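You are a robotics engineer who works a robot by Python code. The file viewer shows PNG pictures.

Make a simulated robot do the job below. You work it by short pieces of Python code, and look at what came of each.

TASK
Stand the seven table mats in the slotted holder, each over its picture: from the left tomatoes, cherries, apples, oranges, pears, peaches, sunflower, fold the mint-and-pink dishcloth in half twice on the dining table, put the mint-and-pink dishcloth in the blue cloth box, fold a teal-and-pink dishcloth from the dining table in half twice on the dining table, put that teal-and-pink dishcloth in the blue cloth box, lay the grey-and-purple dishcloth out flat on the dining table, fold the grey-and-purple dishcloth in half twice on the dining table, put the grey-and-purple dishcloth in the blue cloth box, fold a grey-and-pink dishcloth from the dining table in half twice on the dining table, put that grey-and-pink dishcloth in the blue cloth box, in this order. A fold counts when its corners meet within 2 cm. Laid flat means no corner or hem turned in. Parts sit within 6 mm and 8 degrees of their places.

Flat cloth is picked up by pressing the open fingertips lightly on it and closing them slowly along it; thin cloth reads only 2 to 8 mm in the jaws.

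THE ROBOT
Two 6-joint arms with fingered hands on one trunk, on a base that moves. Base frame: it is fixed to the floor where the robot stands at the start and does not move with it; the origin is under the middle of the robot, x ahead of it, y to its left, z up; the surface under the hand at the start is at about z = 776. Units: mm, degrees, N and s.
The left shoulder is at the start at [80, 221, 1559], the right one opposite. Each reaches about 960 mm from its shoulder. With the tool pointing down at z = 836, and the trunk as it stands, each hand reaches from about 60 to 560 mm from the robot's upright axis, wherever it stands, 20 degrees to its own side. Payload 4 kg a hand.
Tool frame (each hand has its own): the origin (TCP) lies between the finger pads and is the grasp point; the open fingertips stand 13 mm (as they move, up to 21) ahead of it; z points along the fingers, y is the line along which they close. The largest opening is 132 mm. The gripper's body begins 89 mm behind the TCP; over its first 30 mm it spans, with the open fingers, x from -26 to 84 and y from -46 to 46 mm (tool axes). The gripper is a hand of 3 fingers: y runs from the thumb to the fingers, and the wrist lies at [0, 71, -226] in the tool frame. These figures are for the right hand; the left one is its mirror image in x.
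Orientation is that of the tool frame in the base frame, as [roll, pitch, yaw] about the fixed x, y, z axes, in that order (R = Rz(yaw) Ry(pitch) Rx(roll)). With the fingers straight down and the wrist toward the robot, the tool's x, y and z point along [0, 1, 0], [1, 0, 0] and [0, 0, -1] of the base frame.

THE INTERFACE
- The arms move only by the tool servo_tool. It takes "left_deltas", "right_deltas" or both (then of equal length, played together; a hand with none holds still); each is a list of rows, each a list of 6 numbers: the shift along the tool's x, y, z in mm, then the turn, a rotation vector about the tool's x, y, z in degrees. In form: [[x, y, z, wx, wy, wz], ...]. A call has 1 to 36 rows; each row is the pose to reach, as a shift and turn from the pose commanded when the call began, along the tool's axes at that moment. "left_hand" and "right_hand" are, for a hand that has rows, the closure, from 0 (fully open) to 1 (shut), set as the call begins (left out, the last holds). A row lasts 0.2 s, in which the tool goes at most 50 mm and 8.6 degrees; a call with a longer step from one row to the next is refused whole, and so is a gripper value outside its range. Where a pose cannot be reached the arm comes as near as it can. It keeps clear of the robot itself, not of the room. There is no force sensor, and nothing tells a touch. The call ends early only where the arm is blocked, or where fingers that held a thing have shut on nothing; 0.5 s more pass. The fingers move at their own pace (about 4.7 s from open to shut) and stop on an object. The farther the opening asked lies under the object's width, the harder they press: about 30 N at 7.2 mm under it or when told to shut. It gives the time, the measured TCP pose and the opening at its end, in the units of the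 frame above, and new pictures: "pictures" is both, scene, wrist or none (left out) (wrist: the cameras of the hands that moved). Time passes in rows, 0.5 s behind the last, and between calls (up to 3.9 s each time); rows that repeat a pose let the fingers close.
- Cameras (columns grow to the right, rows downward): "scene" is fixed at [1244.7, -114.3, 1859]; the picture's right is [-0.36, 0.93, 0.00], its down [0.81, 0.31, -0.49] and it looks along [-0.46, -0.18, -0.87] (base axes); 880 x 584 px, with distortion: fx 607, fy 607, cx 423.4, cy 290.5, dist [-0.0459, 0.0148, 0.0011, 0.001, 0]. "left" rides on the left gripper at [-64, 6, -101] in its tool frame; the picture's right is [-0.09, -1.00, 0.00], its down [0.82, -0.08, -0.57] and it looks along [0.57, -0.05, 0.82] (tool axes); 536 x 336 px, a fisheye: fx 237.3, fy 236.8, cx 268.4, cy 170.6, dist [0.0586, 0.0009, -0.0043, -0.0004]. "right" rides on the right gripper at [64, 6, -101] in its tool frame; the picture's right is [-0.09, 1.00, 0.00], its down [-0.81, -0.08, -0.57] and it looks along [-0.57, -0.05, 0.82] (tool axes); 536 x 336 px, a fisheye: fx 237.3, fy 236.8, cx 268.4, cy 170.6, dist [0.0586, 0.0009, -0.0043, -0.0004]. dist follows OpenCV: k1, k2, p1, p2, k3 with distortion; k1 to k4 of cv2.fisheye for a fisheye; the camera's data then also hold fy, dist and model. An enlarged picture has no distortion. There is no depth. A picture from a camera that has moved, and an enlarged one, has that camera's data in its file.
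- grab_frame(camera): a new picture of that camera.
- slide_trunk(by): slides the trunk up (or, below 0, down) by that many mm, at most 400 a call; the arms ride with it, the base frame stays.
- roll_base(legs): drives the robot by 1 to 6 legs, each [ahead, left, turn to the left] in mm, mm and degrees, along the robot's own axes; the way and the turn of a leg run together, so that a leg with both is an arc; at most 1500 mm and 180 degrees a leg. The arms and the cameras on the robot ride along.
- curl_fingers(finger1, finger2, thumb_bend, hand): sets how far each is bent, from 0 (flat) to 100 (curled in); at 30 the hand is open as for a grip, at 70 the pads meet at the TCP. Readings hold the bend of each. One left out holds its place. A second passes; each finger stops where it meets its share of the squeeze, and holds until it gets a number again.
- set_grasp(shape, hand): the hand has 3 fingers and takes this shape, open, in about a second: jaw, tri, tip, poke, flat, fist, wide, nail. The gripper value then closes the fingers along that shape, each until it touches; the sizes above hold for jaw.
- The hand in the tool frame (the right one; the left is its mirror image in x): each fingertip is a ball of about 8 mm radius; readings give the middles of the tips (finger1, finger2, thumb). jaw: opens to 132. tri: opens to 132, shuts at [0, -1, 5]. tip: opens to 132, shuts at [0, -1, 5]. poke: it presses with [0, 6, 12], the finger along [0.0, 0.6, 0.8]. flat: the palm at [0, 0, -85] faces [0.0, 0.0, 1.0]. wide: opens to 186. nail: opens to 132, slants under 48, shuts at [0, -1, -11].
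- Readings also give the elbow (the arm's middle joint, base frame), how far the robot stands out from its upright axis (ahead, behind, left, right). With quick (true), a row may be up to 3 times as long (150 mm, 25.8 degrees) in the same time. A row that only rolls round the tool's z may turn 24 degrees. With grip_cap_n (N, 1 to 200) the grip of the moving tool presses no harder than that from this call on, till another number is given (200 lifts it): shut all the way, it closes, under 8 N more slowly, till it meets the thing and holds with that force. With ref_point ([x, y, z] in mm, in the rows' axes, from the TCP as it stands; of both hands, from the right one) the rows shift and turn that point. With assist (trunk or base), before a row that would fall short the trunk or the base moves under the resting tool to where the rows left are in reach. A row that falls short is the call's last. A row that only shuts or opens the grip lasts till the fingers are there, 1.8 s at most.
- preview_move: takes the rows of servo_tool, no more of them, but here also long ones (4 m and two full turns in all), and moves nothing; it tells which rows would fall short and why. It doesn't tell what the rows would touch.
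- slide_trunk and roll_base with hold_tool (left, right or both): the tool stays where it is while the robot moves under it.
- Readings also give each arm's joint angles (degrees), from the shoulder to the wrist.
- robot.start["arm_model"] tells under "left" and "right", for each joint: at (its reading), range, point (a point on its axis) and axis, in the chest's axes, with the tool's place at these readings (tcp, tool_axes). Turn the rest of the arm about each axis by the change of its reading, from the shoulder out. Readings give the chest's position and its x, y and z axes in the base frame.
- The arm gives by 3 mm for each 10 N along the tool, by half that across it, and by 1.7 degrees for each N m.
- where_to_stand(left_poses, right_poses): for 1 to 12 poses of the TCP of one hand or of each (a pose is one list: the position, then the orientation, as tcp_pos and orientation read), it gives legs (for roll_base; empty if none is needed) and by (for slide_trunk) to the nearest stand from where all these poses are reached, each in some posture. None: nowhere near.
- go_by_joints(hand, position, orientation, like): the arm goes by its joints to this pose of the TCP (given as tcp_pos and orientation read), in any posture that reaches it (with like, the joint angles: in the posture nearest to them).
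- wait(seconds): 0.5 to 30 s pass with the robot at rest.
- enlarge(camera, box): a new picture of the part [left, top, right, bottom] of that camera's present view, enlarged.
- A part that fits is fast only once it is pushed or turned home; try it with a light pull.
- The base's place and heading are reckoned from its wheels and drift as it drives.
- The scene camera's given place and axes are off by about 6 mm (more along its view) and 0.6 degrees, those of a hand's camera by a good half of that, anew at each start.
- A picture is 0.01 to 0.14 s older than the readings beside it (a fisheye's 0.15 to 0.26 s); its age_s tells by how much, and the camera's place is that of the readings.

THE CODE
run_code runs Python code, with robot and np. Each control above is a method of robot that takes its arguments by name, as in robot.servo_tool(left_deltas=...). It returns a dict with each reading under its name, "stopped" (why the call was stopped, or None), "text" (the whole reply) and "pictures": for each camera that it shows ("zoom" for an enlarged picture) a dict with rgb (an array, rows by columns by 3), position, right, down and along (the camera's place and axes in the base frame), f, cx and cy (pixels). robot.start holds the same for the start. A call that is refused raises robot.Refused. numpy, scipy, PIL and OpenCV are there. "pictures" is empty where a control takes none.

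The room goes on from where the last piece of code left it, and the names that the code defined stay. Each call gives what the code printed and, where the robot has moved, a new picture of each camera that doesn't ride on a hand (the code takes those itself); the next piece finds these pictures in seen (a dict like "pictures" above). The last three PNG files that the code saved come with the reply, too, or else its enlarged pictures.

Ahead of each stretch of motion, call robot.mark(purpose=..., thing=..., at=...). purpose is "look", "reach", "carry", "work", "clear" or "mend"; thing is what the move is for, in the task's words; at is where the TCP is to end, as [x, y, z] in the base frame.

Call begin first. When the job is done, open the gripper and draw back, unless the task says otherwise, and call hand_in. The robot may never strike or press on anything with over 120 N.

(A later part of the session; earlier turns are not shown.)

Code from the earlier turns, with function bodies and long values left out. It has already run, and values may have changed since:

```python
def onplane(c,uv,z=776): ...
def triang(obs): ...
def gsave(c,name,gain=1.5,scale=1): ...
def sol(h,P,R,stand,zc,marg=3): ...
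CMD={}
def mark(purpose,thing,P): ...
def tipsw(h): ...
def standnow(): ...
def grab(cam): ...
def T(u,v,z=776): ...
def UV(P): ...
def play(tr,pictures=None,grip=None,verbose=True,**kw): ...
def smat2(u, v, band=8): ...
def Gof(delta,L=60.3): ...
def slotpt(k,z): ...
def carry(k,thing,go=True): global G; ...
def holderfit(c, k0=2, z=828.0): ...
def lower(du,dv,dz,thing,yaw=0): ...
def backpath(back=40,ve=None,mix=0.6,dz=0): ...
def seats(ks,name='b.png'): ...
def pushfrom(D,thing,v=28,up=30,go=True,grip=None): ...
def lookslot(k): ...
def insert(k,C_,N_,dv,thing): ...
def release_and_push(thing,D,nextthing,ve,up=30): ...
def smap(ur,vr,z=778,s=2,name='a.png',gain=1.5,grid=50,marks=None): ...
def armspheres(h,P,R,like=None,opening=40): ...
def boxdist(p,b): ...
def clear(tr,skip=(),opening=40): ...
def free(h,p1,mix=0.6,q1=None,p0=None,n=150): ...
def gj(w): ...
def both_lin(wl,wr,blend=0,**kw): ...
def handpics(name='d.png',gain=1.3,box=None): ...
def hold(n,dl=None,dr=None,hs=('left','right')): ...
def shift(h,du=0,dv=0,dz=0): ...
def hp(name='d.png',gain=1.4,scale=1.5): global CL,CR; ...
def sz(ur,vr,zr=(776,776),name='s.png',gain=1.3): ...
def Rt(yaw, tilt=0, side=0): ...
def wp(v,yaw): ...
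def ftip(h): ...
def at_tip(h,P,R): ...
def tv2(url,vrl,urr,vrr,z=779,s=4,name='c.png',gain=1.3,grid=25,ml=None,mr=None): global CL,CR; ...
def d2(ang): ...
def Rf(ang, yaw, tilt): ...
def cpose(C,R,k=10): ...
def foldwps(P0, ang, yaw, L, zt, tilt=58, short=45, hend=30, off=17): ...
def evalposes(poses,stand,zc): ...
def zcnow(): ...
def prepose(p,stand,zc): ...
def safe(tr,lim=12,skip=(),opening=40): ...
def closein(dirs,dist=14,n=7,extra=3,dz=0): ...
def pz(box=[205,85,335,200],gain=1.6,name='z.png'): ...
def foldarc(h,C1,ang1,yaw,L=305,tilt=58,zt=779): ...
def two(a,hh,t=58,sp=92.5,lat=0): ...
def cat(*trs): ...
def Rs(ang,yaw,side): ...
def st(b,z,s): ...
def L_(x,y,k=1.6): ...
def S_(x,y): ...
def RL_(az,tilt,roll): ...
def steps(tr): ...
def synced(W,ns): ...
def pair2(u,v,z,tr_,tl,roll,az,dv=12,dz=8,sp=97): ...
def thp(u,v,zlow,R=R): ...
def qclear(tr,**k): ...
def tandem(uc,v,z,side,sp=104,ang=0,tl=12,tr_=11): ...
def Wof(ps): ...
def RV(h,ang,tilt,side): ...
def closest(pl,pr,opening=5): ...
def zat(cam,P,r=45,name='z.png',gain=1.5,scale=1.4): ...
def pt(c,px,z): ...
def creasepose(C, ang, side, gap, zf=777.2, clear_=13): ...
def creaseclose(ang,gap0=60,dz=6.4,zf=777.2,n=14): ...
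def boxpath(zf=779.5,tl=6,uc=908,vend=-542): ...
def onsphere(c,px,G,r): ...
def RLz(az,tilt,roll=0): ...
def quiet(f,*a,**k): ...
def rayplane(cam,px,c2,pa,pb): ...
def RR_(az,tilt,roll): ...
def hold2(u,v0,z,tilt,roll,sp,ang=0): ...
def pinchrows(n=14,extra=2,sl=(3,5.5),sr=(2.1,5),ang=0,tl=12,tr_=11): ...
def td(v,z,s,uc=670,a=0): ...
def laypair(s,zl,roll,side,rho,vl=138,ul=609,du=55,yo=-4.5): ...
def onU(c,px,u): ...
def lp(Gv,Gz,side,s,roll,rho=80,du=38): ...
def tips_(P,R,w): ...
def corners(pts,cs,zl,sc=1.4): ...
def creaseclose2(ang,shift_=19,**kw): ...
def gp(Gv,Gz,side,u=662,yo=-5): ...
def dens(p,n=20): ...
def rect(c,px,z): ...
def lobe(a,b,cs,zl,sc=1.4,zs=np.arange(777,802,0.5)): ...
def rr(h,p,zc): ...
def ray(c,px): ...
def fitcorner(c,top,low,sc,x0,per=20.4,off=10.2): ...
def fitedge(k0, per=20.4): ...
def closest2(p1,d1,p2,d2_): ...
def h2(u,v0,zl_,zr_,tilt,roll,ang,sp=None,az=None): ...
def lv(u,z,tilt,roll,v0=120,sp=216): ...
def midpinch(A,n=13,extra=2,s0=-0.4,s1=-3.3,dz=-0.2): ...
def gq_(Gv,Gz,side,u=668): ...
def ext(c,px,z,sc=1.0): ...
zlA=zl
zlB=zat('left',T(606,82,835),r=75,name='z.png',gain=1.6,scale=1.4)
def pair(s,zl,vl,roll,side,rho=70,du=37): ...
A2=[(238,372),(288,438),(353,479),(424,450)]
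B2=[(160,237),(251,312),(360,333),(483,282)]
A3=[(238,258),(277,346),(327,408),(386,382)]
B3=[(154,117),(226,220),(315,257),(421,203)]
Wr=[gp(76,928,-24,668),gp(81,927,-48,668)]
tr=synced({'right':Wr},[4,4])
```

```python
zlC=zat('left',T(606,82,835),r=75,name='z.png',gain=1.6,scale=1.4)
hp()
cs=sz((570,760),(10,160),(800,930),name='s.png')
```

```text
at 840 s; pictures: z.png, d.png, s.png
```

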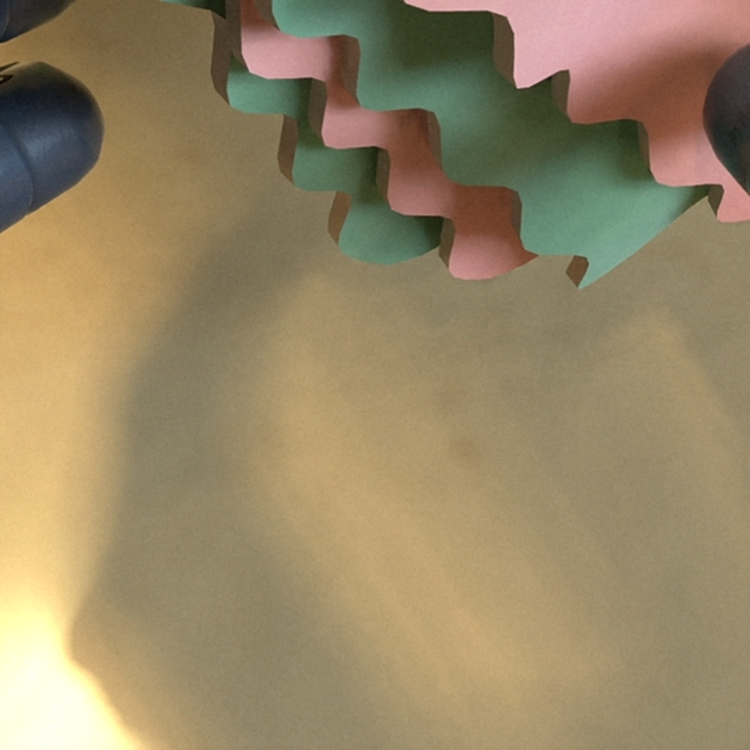

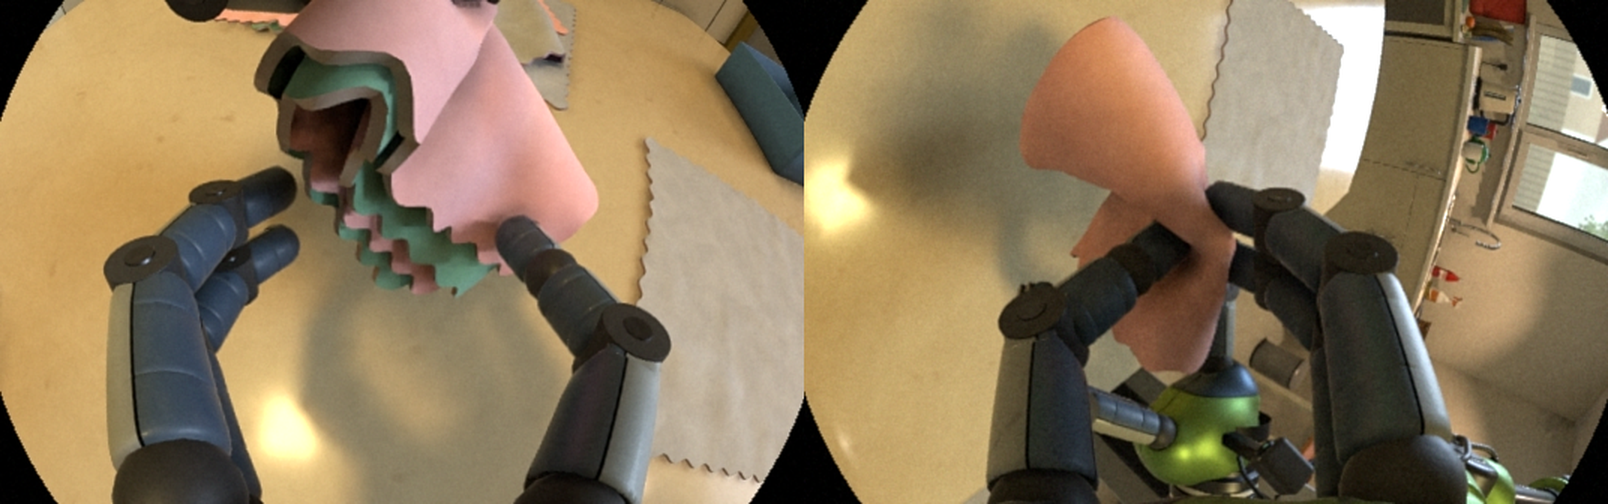

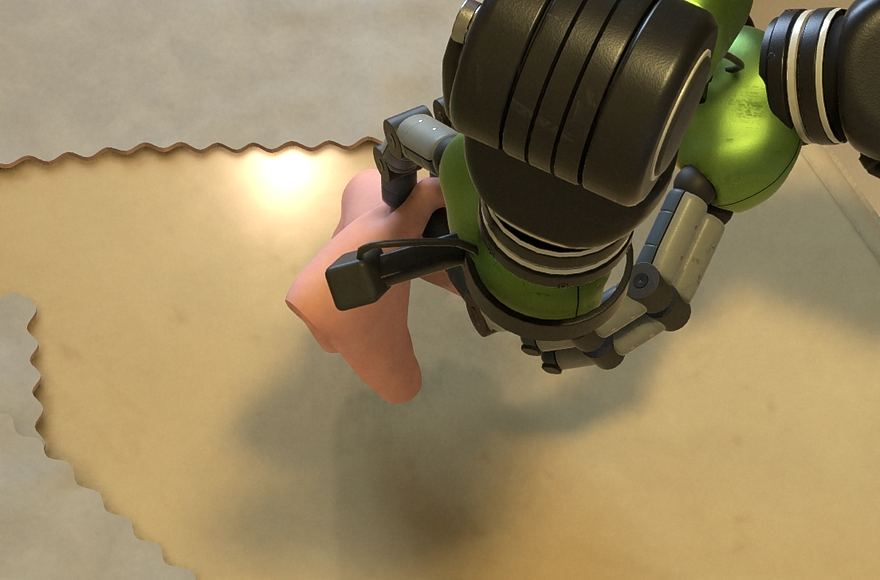

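```python
L1_=(T(634,69,858),RL_(0,62,0))
print(closest(L1_,CMD['right'],92))
tr=synced({'left':[(T(628,72,859),RL_(0,62,0)),L1_]},[3,2])
mark('reach','teal-and-pink dishcloth corners',L1_[0])
r=play(tr,grip={'left':gj(92)})
zlC2=zat('left',T(625,65,840),r=75,name='z.png',gain=1.8,scale=1.4); hp()
```

```text
(23, 16, 17, 44, 44)
left at [633.8  69.2 858.1] err [-0.2  0.2  0.1] ang [0.2 0.2 0.3] w 92.4 t 841.8
at 842 s; pictures: scene, z.png, d.png
```

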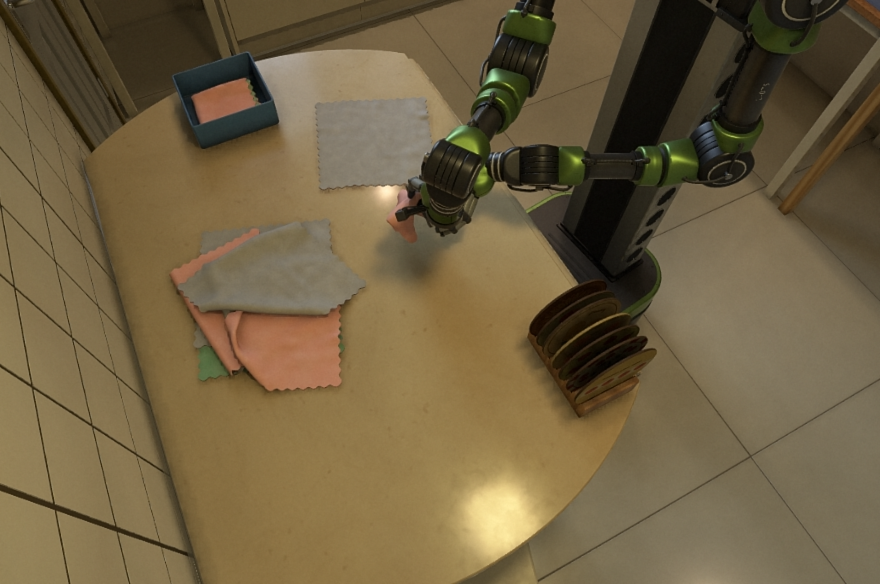

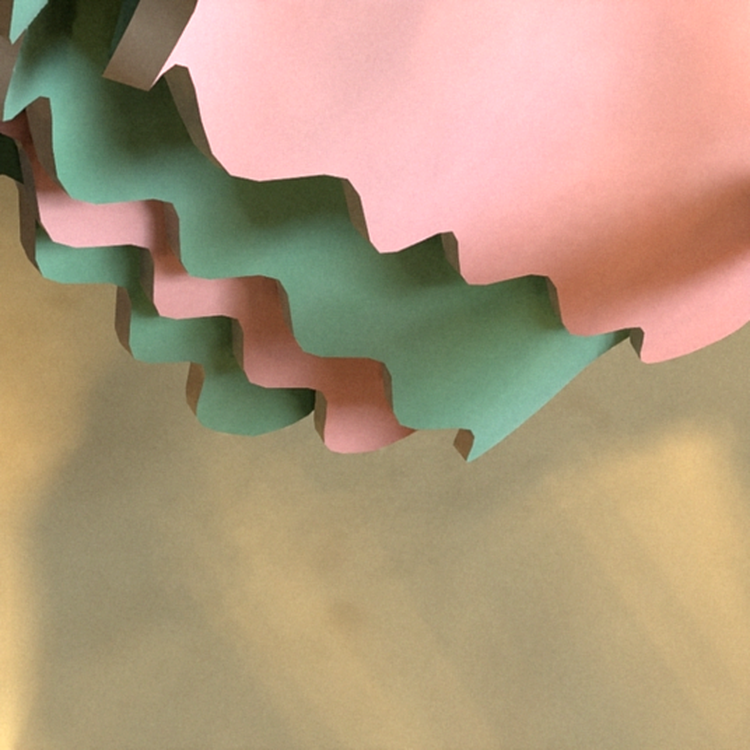

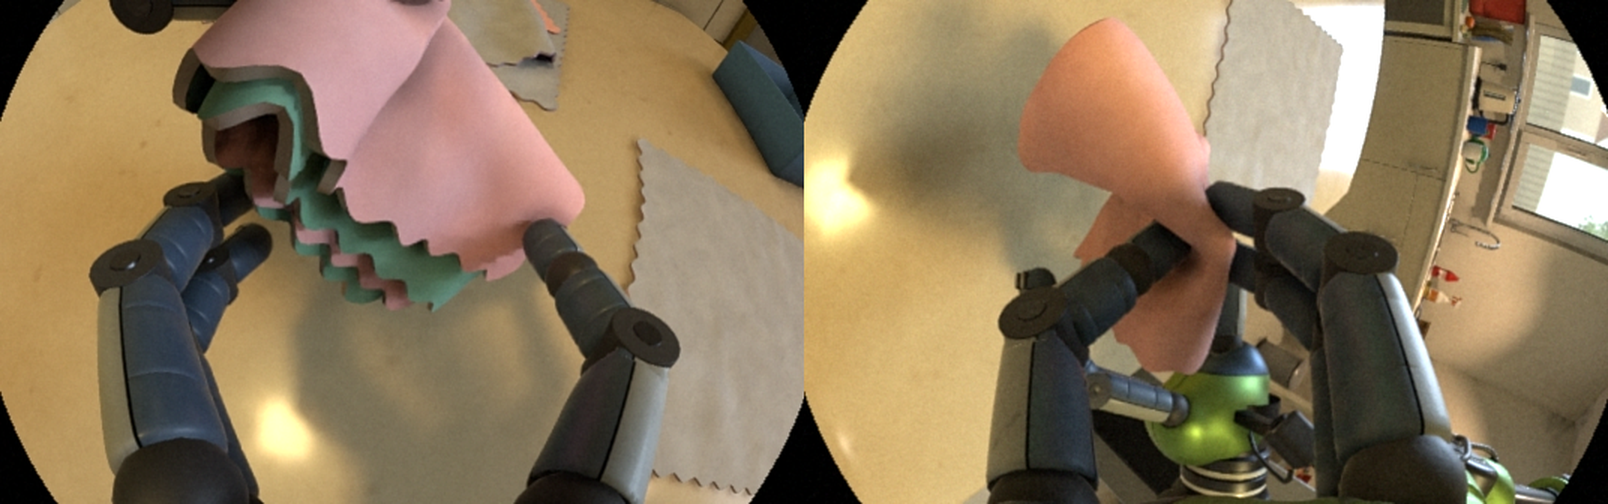

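```python
A2=[(293,181),(389,207),(523,246),(652,178)]; B2=[(133,353),(246,378),(397,420),(566,328)]
A3=[(229,103),(322,140),(441,175),(569,120)]; B3=[(41,274),(155,312),(294,346),(464,280)]
A1=[(340,243),(450,272),(580,289),(718,220)]; B1=[(199,420),(327,446),(468,462),(643,361)]
for A_,B_ in ((A1,B1),(A2,B2),(A3,B3)):
    for a,b in zip(A_,B_):
        P,res=triang([(zlC,np.array(a)/1.4),(zlC2,np.array(b)/1.4)]); print(UV(P).round(1),np.round(res,1))
    print()
```

```text
[625.   87.9 820. ] [1.3 1.3]
[628.   70.4 803.4] [1.4 1.4]
[628.2  48.6 799.1] [1.4 1.4]
[702.6 -23.7 669. ] [0.2 0.2]

[626.6  94.6 837.3] [0.9 0.9]
[628.9  81.7 825.8] [1. 1.]
[627.7  61.2 817.3] [1.2 1.2]
[681.6  15.9 734.9] [1. 1.]

[625.4 101.  859.1] [0.6 0.6]
[627.1  90.9 848.3] [0.8 0.8]
[629.1  75.5 836.9] [0.9 0.9]
[661.9  48.7 794.6] [1.5 1.5]
at 842 s; pictures: none, as the robot has not moved
```

```python
Wr=[gp(86,927,-24,668),gp(92,925,2,668)]
Wl=[(T(633,80,852),RL_(0,62,4)),(T(632,104,846),RL_(0,62,10))]
tr=synced({'right':Wr,'left':Wl},[4,4]); print(safe(tr,opening=92))
mark('work','teal-and-pink dishcloth',Wr[-1][0])
r=play(tr,grip={'left':gj(84)})
```

```text
clear: {'arms': 24}
True
right at [667.9  85.6 930.1] err [-0.1 -1.3  0.3] ang [-0.2  0.   0.3] w 3.8 t 844.0
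left at [632.2 103.8 846.1] err [ 0.2 -0.2  0.1] ang [-0.1 -0.  -0.2] w 84.5 t 844.0
at 844 s; pictures: scene
```

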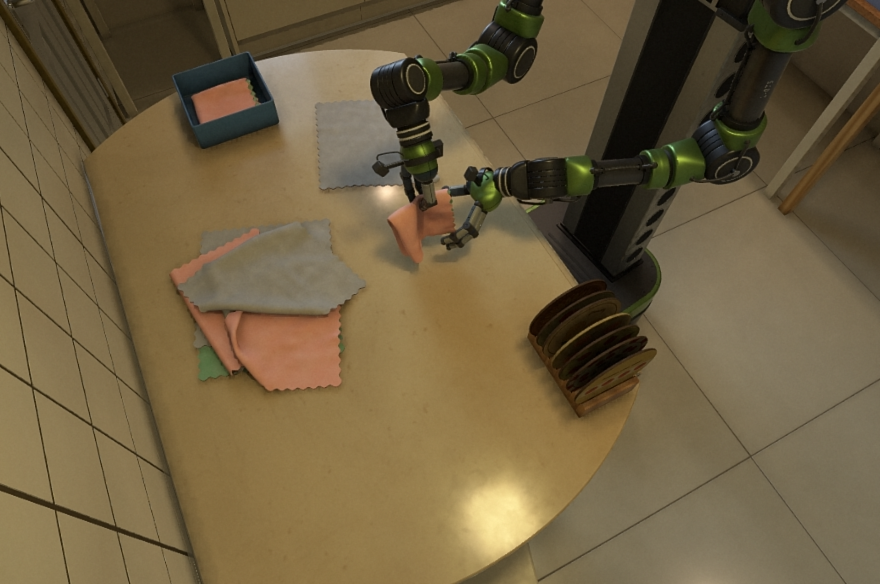

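```python
zlD=zat('left',T(612,100,835),r=90,name='z.png',gain=1.6,scale=1.4); hp(); print(UV(tipsw('left')).round(1))
cs=sz((570,760),(30,180),(800,930),name='s.png')
```

```text
[[645.5 150.9 862.3]
 [635.7 154.7 840.7]
 [631.2  53.3 837. ]]
at 845 s; pictures: z.png, d.png, s.png
```

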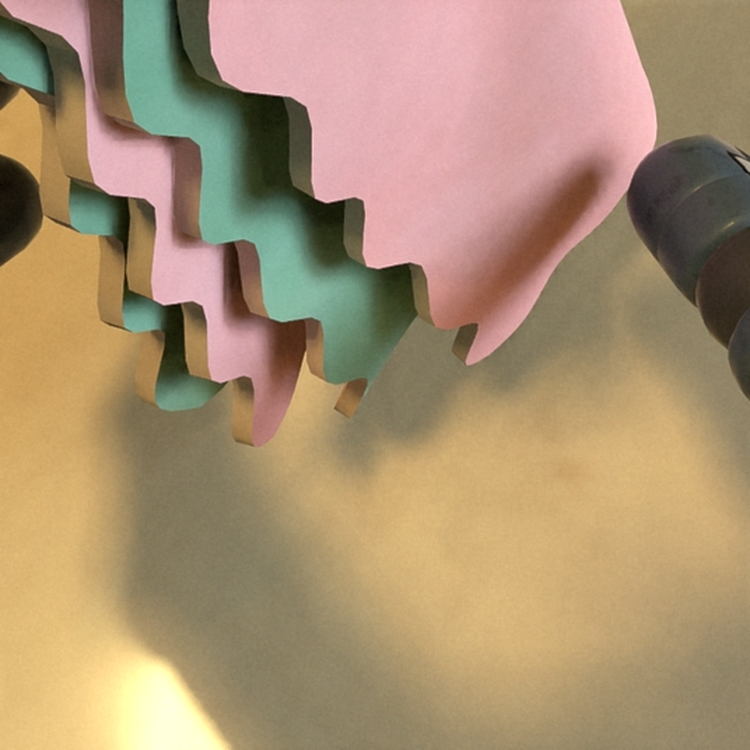

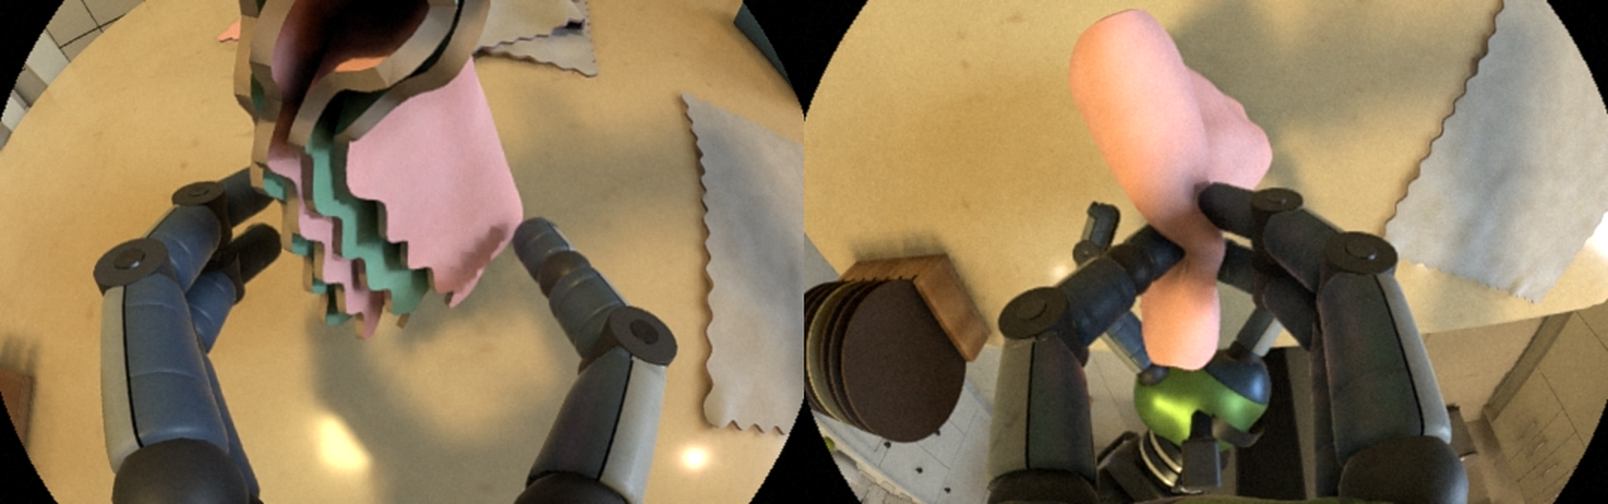

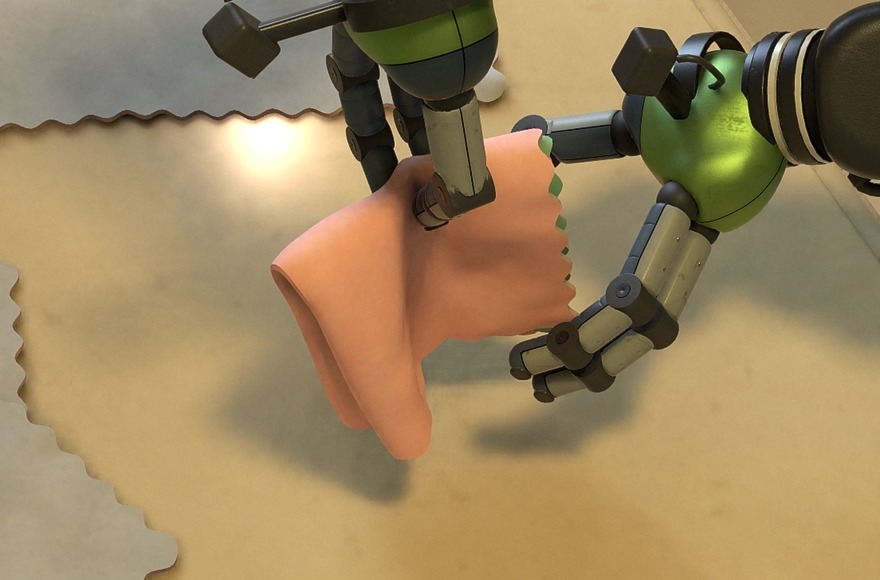

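```python
for nm,p,u in [('L1',(122,322),612),('L2',(204,374),609),('L3',(322,376),613),('L4',(430,320),620)]: print(nm,onU(zlD,np.array(p)/1.4,u).round(1))
Lp=(T(636,129,843),RL_(0,62,10))
tr=synced({'left':[Lp]},[4])
mark('work','teal-and-pink dishcloth',Lp[0])
r=play(tr)
zlE=zat('left',T(612,100,835),r=90,name='z.png',gain=1.6,scale=1.4); print(UV(tipsw('left')).round(1))
```

```text
L1 [612.  129.2 852.4]
L2 [609.  121.8 840.2]
L3 [613.  107.9 824.2]
L4 [620.   91.5 826.3]
left at [636.  129.1 842.8] err [ 0.   0.1 -0.2] ang [-0.1 -0.  -0.2] w 84.5 t 846.2
[[649.4 176.2 859. ]
 [639.5 180.  837.4]
 [635.1  78.6 833.7]]
at 846 s; pictures: scene, z.png
```

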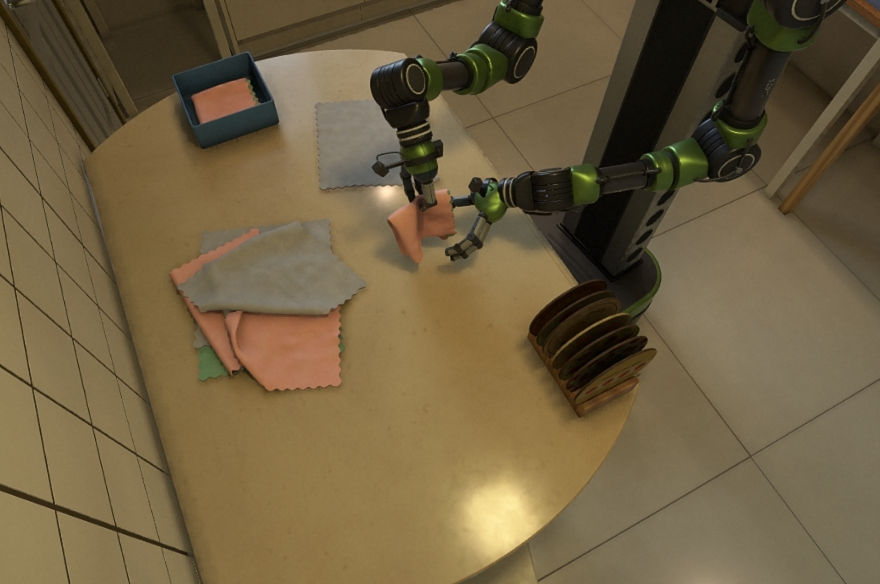

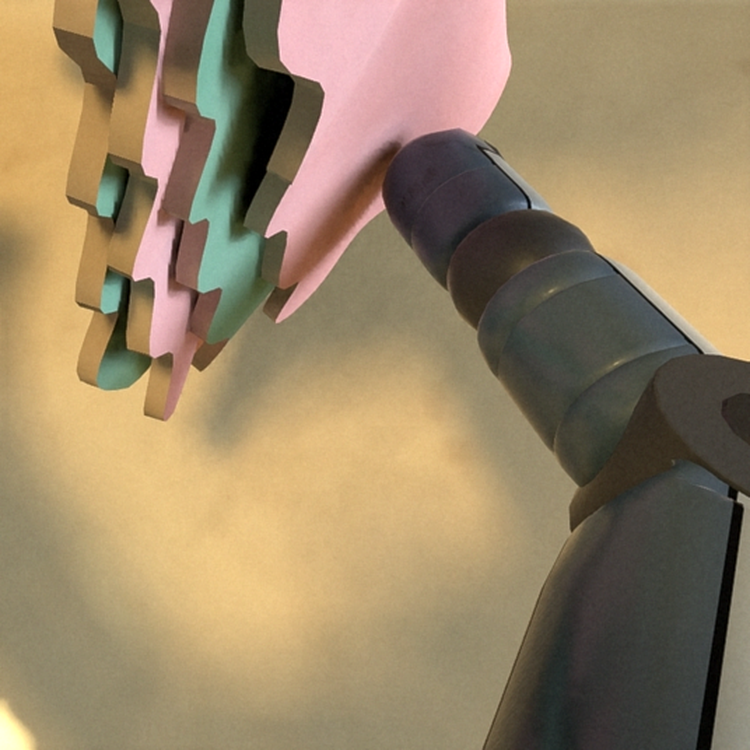

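```python
for nm,p,u in [('L1',(100,305),612),('L2',(150,353),609),('L3',(208,338),615),('L4',(277,285),622)]: print(nm,onU(zlE,np.array(p)/1.4,u).round(1))
for a,b in [((112,322),(88,305)),((200,374),(140,352))]:
    P,res=triang([(zlD,np.array(a)/1.4),(zlE,np.array(b)/1.4)]); print(UV(P).round(1),np.round(res,1))
cs=sz((570,760),(30,180),(800,930),name='s.png'); hp()
```

```text
L1 [612.  129.6 855. ]
L2 [609.  124.2 845.1]
L3 [615.  116.1 831.8]
L4 [622.  105.6 833.1]
[613.9 131.6 849.2] [0.5 0.5]
[615.2 126.3 824. ] [0.8 0.8]
at 846 s; pictures: s.png, d.png
```

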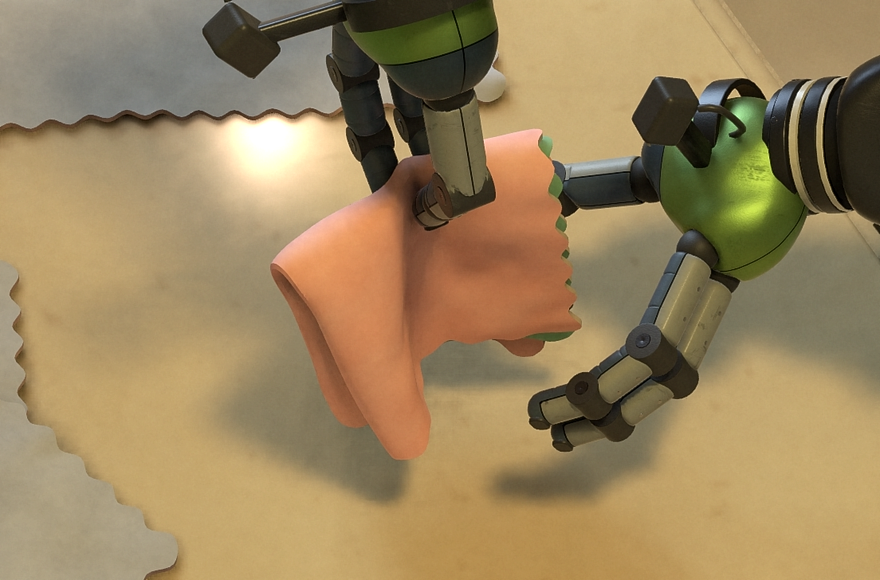

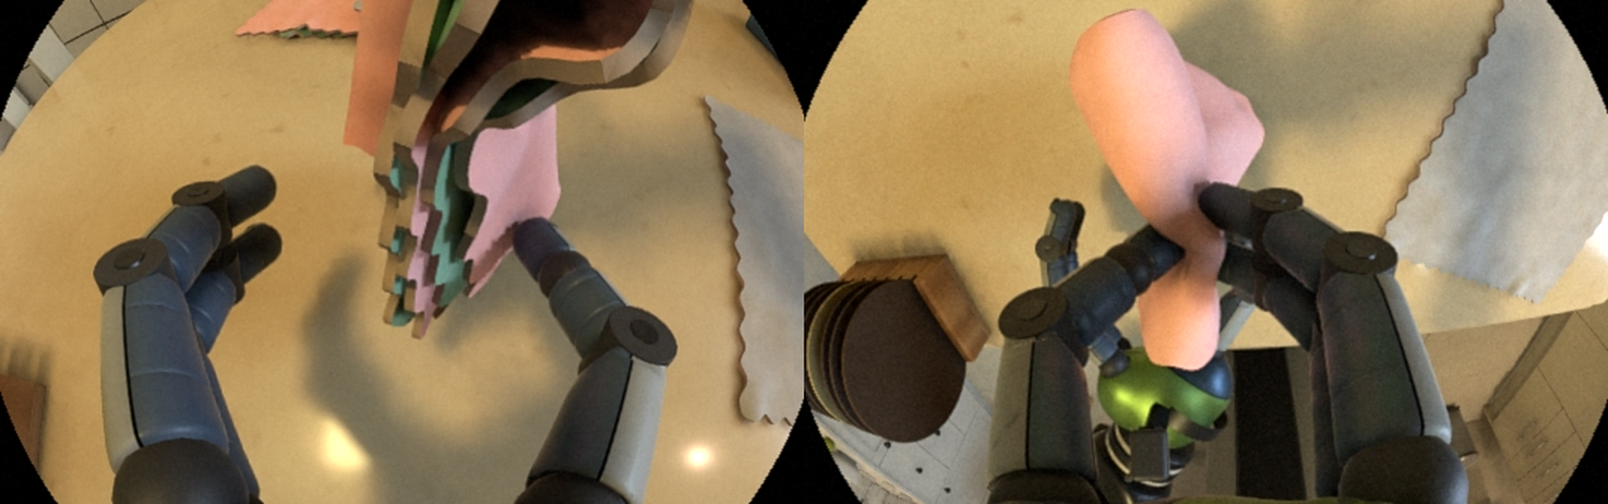

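```python
cs2=sz((600,650),(90,140),(800,850),name='s.png',gain=1.5)
zlE=zat('left',T(615,118,820),r=45,name='z.png',gain=1.7,scale=1.4)
```

```text
at 846 s; pictures: s.png, z.png
```

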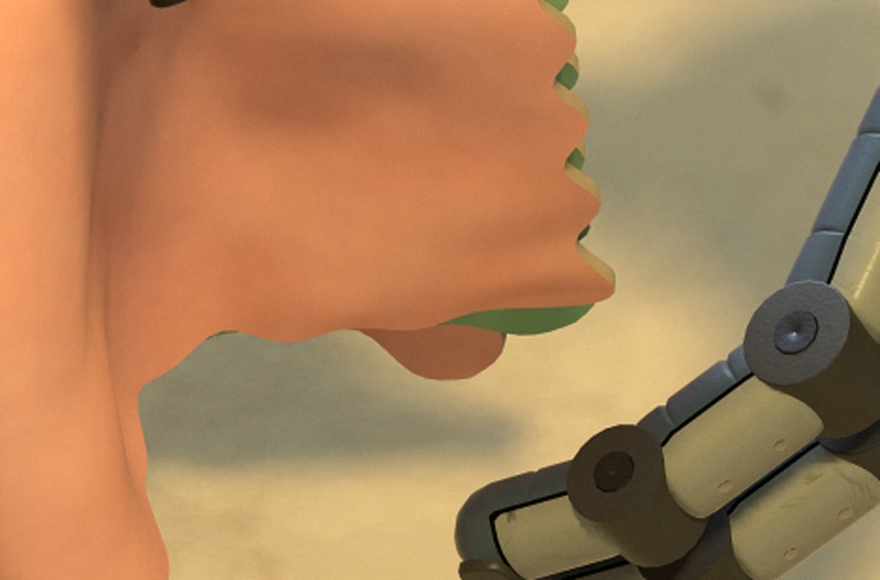

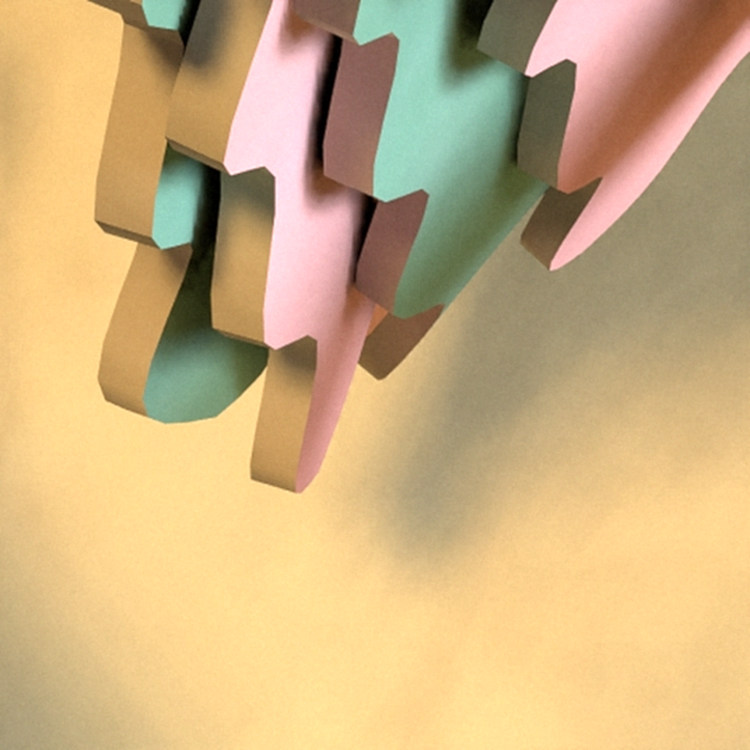

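```python
for a,b in [((613,290),(102,390)),((578,322),(252,478)),((495,362),(360,360))]:
    P,res=triang([(cs2,np.array(a,float)),(zlE,np.array(b)/1.4)]); print(UV(P).round(1),np.round(res,1))
print(UV(zlE['position']))
```

```text
[607.2 134.6 840.1] [1.1 1.1]
[607.1 126.3 820.4] [0.2 0.2]
[618.2 118.7 807.4] [1. 1.]
[577.  121.9 945.1]
at 846 s; pictures: none, as the robot has not moved
```

```python
Wr=[gp(92,899,3,668),gp(81,885,4,668),gp(66,870,4,668)]
Wl=[(T(636,129,817),RL_(0,62,10)),(T(636,119,804),RL_(0,62,10)),(T(636,106,802),RL_(0,62,10))]
tr=synced({'right':Wr,'left':Wl},[3,3,3]); print(safe(tr,opening=84,lim=4))
mark('work','teal-and-pink dishcloth',Wr[-1][0])
r=play(tr)
zlF=zat('left',T(612,100,790),r=90,name='z.png',gain=1.6,scale=1.4)
cs=sz((570,760),(30,180),(780,880),name='s.png')
```

```text
clear: {'col left': 59, 'table left': 22, 'arms': 58}
True
right at [668.   59.7 874.3] err [ 0.  -1.  -0.3] ang [-0.1 -0.1 -0.2] w 3.8 t 848.6
left at [636.1 105.7 802.2] err [ 0.1 -0.3  0.2] ang [-0.1 -0.1 -0.1] w 84.5 t 848.6
at 849 s; pictures: scene, z.png, s.png
```

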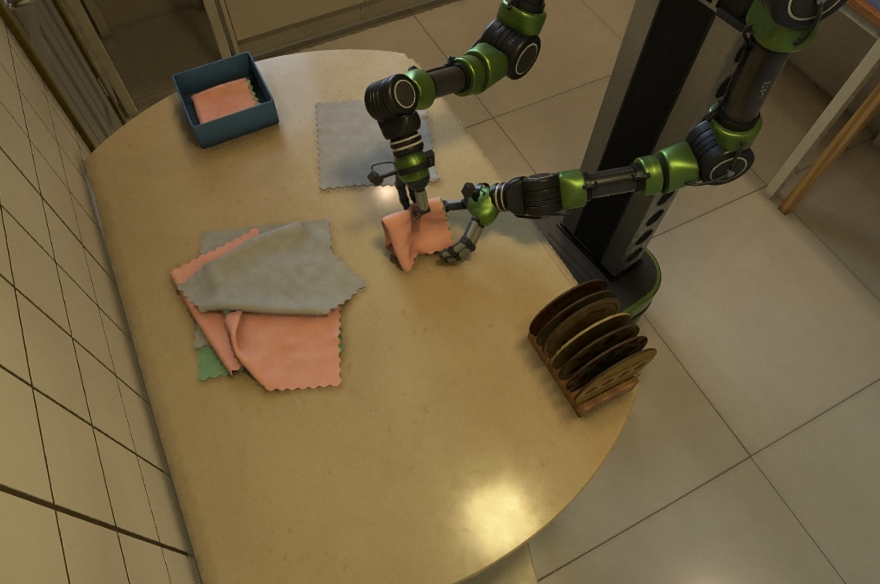

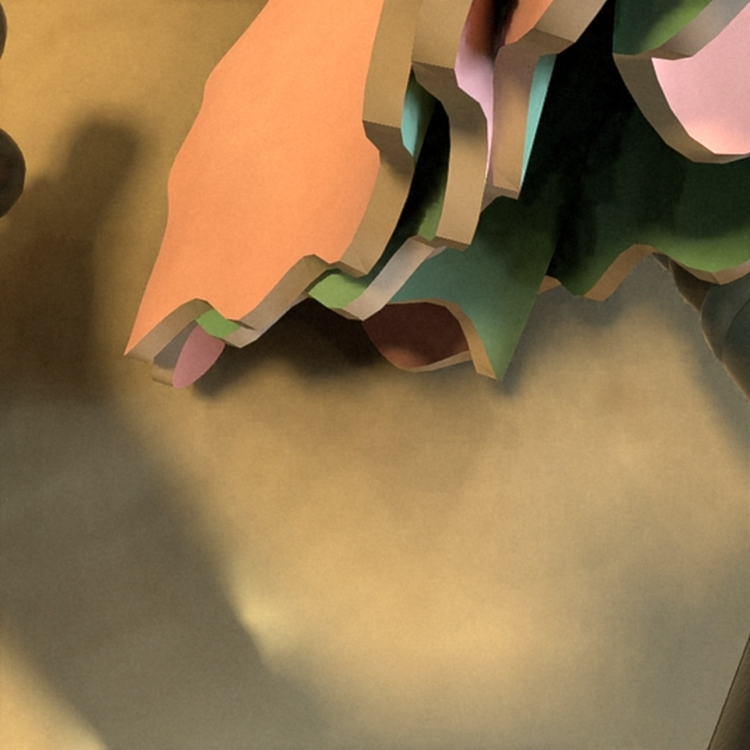

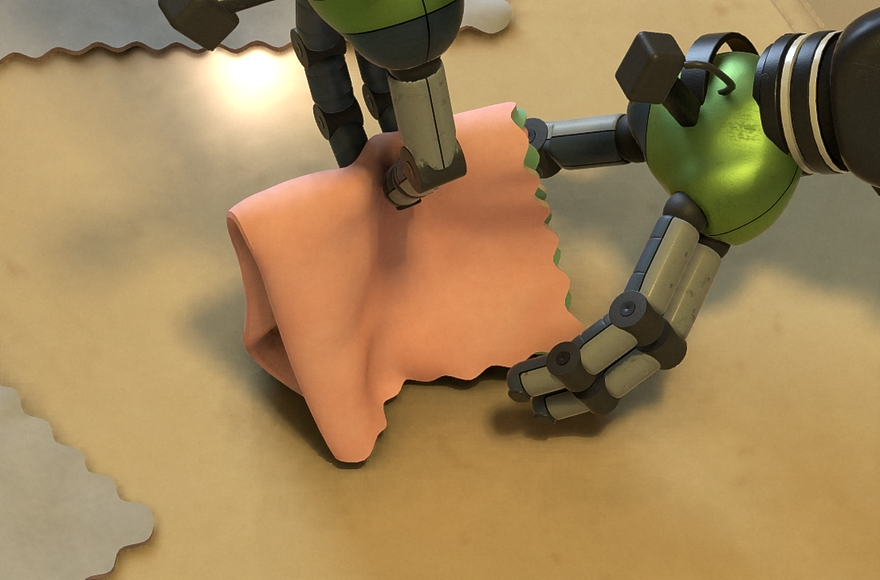

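```python
c=grab('left'); gsave(c,'d.png',1.7,2)
zlG=zat('left',T(615,75,790),r=110,name='z.png',gain=2.0,scale=1.5)
for nm,p,z in [('L1',(125,355),790),('L2',(178,385),779),('L3',(385,345),777),('L3b',(500,378),779),('L4',(598,298),777)]: print(nm,UV(np.ravel(onplane(zlF,np.array(p)/1.4,z))).round(1))
```

```text
L1 [612.9 133.4 790. ]
L2 [611.3 128.4 779. ]
L3 [616.3  97.3 777. ]
L3b [609.8  80.9 779. ]
L4 [621.9  64.3 777. ]
at 849 s; pictures: d.png, z.png
```

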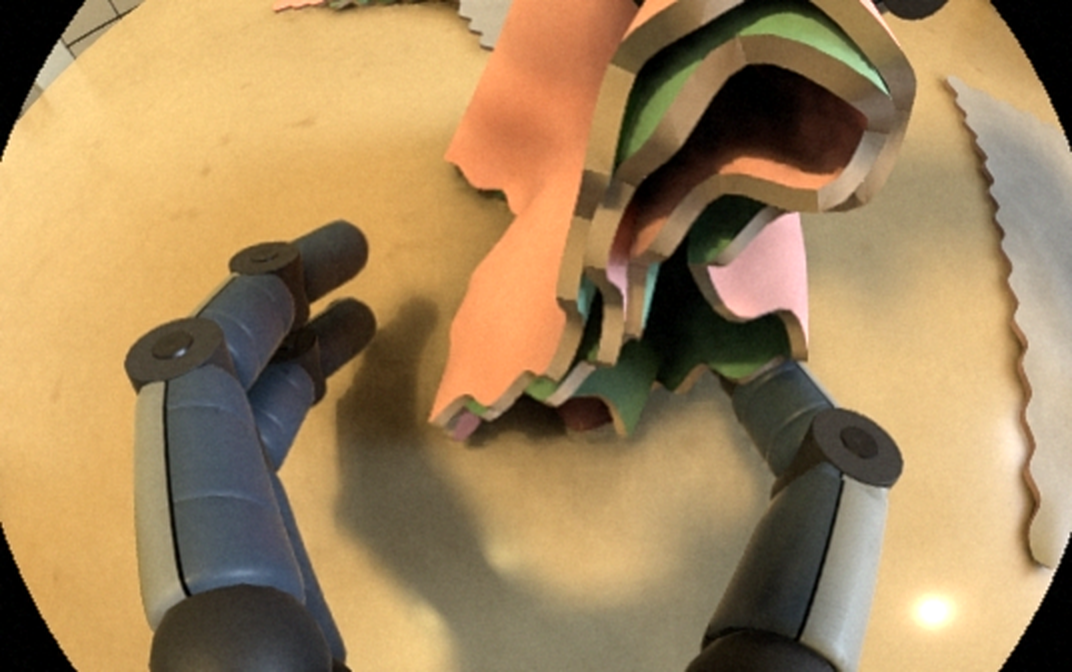

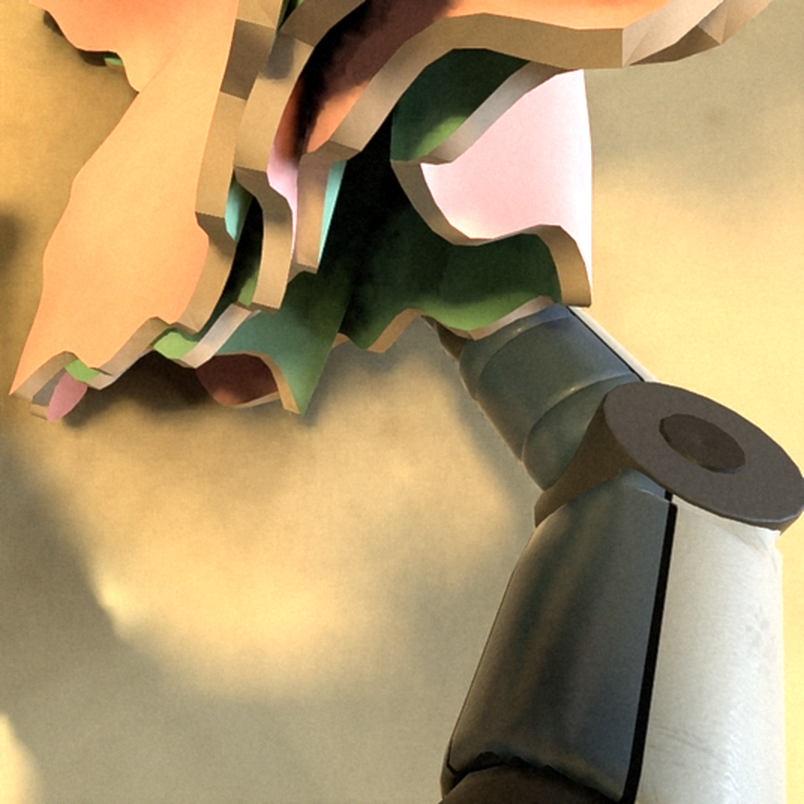

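```python
for z in (960,1000,1030,1060,1090):
    for u in (668,690):
        p=gp(120,z,0,u); q=sol('right',*p,standnow(),zcnow())
        pl=(T(u-36,100,z-90),RL_(0,68,0)); ql=sol('left',*pl,standnow(),zcnow())
        print(z,u,None if q is None else np.round(q,0),None if ql is None else np.round(ql,0))
```

```text
960 668 [-18.  24.  98.  36. -99. 129.] [-28. -16. 104.  53. -27.  48.]
960 690 [-17.  26.  93.  36. -98. 127.] [-26. -13. 102.  54. -28.  47.]
1000 668 [ -18.   27.  101.   37. -104.  132.] [-28. -16. 111.  44. -31.  58.]
1000 690 [ -17.   29.   96.   37. -103.  130.] [-26. -13. 109.  46. -32.  57.]
1030 668 [ -18.   29.  102.   37. -107.  135.] [-28. -16. 116.  39. -35.  64.]
1030 690 [ -17.   32.   98.   38. -106.  133.] [-26. -13. 114.  41. -36.  63.]
1060 668 [ -18.   32.  103.   38. -110.  137.] [-28. -16. 121.  35. -39.  69.]
1060 690 [ -17.   34.   99.   38. -109.  135.] [-26. -12. 118.  36. -40.  68.]
1090 668 None [-28. -15. 125.  32. -43.  74.]
1090 690 [ -17.   37.  100.   39. -112.  138.] [-26. -11. 122.  33. -44.  72.]
at 849 s; pictures: none, as the robot has not moved
```

```python
Wr=[gp(72,896,3,668),gp(100,960,0,668),gp(130,1040,0,668)]
Wl=[(T(580,100,812),RL_(0,62,8)),(T(566,100,875),RL_(0,64,4)),(T(570,105,952),RL_(0,66,0))]
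tr=synced({'right':Wr,'left':Wl},[3,4,4]); print(safe(tr,opening=70))
mark('mend','teal-and-pink dishcloth',Wr[-1][0])
r=play(tr,grip={'left':gj(34)})
```

```text
clear: {'table left': 23}
True
right at [ 668.   124.6 1044.8] err [ 0.  -0.4 -0.2] ang [ 0.1 -0.  -0.2] w 3.8 t 851.2
left at [569.8 105.4 951.6] err [-0.2  0.4 -0.4] ang [-0.1  0.2  0.2] w 33.1 t 851.2
at 851 s; pictures: scene
```

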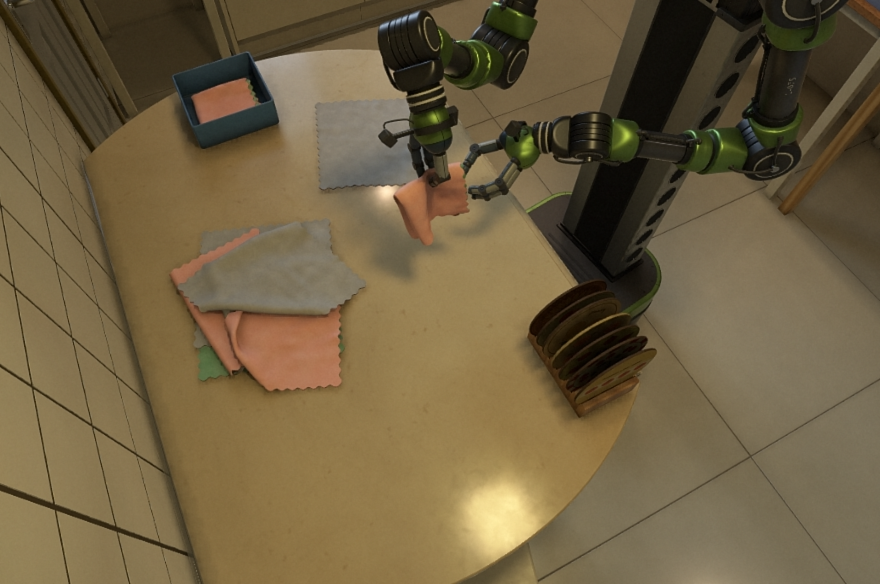

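```python
zlA=zat('left',T(610,120,945),r=90,name='z.png',gain=1.5,scale=1.4); print(UV(tipsw('left')).round(1))
cs=sz((570,760),(60,200),(900,1050),name='s.png')
```

```text
[[579.1 130.3 960.3]
 [570.8 130.9 938.5]
 [573.4  79.5 949.8]]
at 853 s; pictures: z.png, s.png
```

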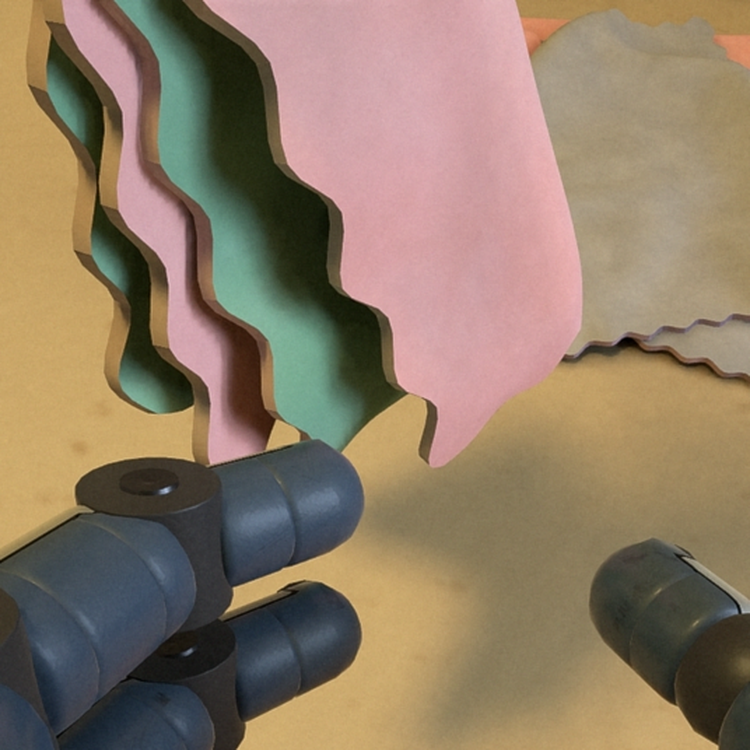

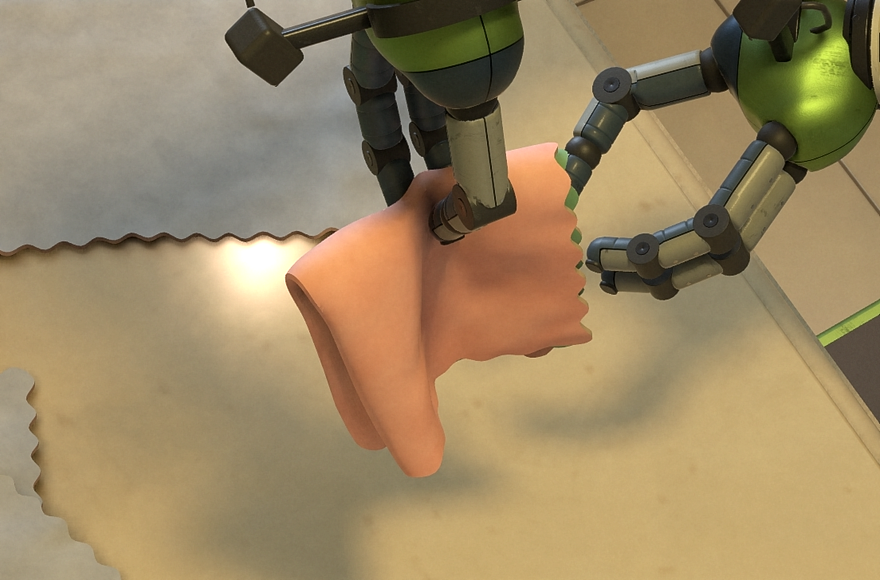

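```python
A2=[(82,255),(156,338),(268,405),(390,382)]; A3=[(33,85),(106,205),(205,297),(335,285)]
for A_ in (A2,A3):
    print([onU(zlA,np.array(p)/1.4,u).round(0).tolist() for p,u in zip(A_,(610,607,613,620))])
Lp=(T(586,120,952),RL_(-24,68,0)); print(tips_(*Lp,34), sol('left',*Lp,standnow(),zcnow()))
```

```text
[[610.0, 165.0, 973.0], [607.0, 157.0, 962.0], [613.0, 144.0, 944.0], [620.0, 123.0, 946.0]]
[[610.0, 163.0, 995.0], [607.0, 158.0, 983.0], [613.0, 150.0, 965.0], [620.0, 131.0, 965.0]]
[array([596.3, 142.8, 939. ]), array([604.5, 139.1, 961.3]), array([578.8,  94.7, 950.5])] [ -6.7 -18.5 120.3  67.9 -72.   33.3]
at 853 s; pictures: none, as the robot has not moved
```

```python
Lp=(T(584,118,954),RL_(-24,68,0))
tr=synced({'left':[Lp]},[4]); print(safe(tr,opening=34))
mark('reach','teal-and-pink dishcloth corner',Lp[0])
r=play(tr)
zlB=zat('left',T(615,135,950),r=70,name='z.png',gain=1.5,scale=1.4); print(UV(tipsw('left')).round(1))
```

```text
clear: {'col left': 40}
True
left at [583.9 118.2 954.1] err [-0.1  0.2  0.1] ang [ 0.1 -0.2  0. ] w 33.1 t 854.2
[[602.2 137.2 963.1]
 [595.6 140.7 941. ]
 [576.6  93.  952.5]]
at 854 s; pictures: scene, z.png
```

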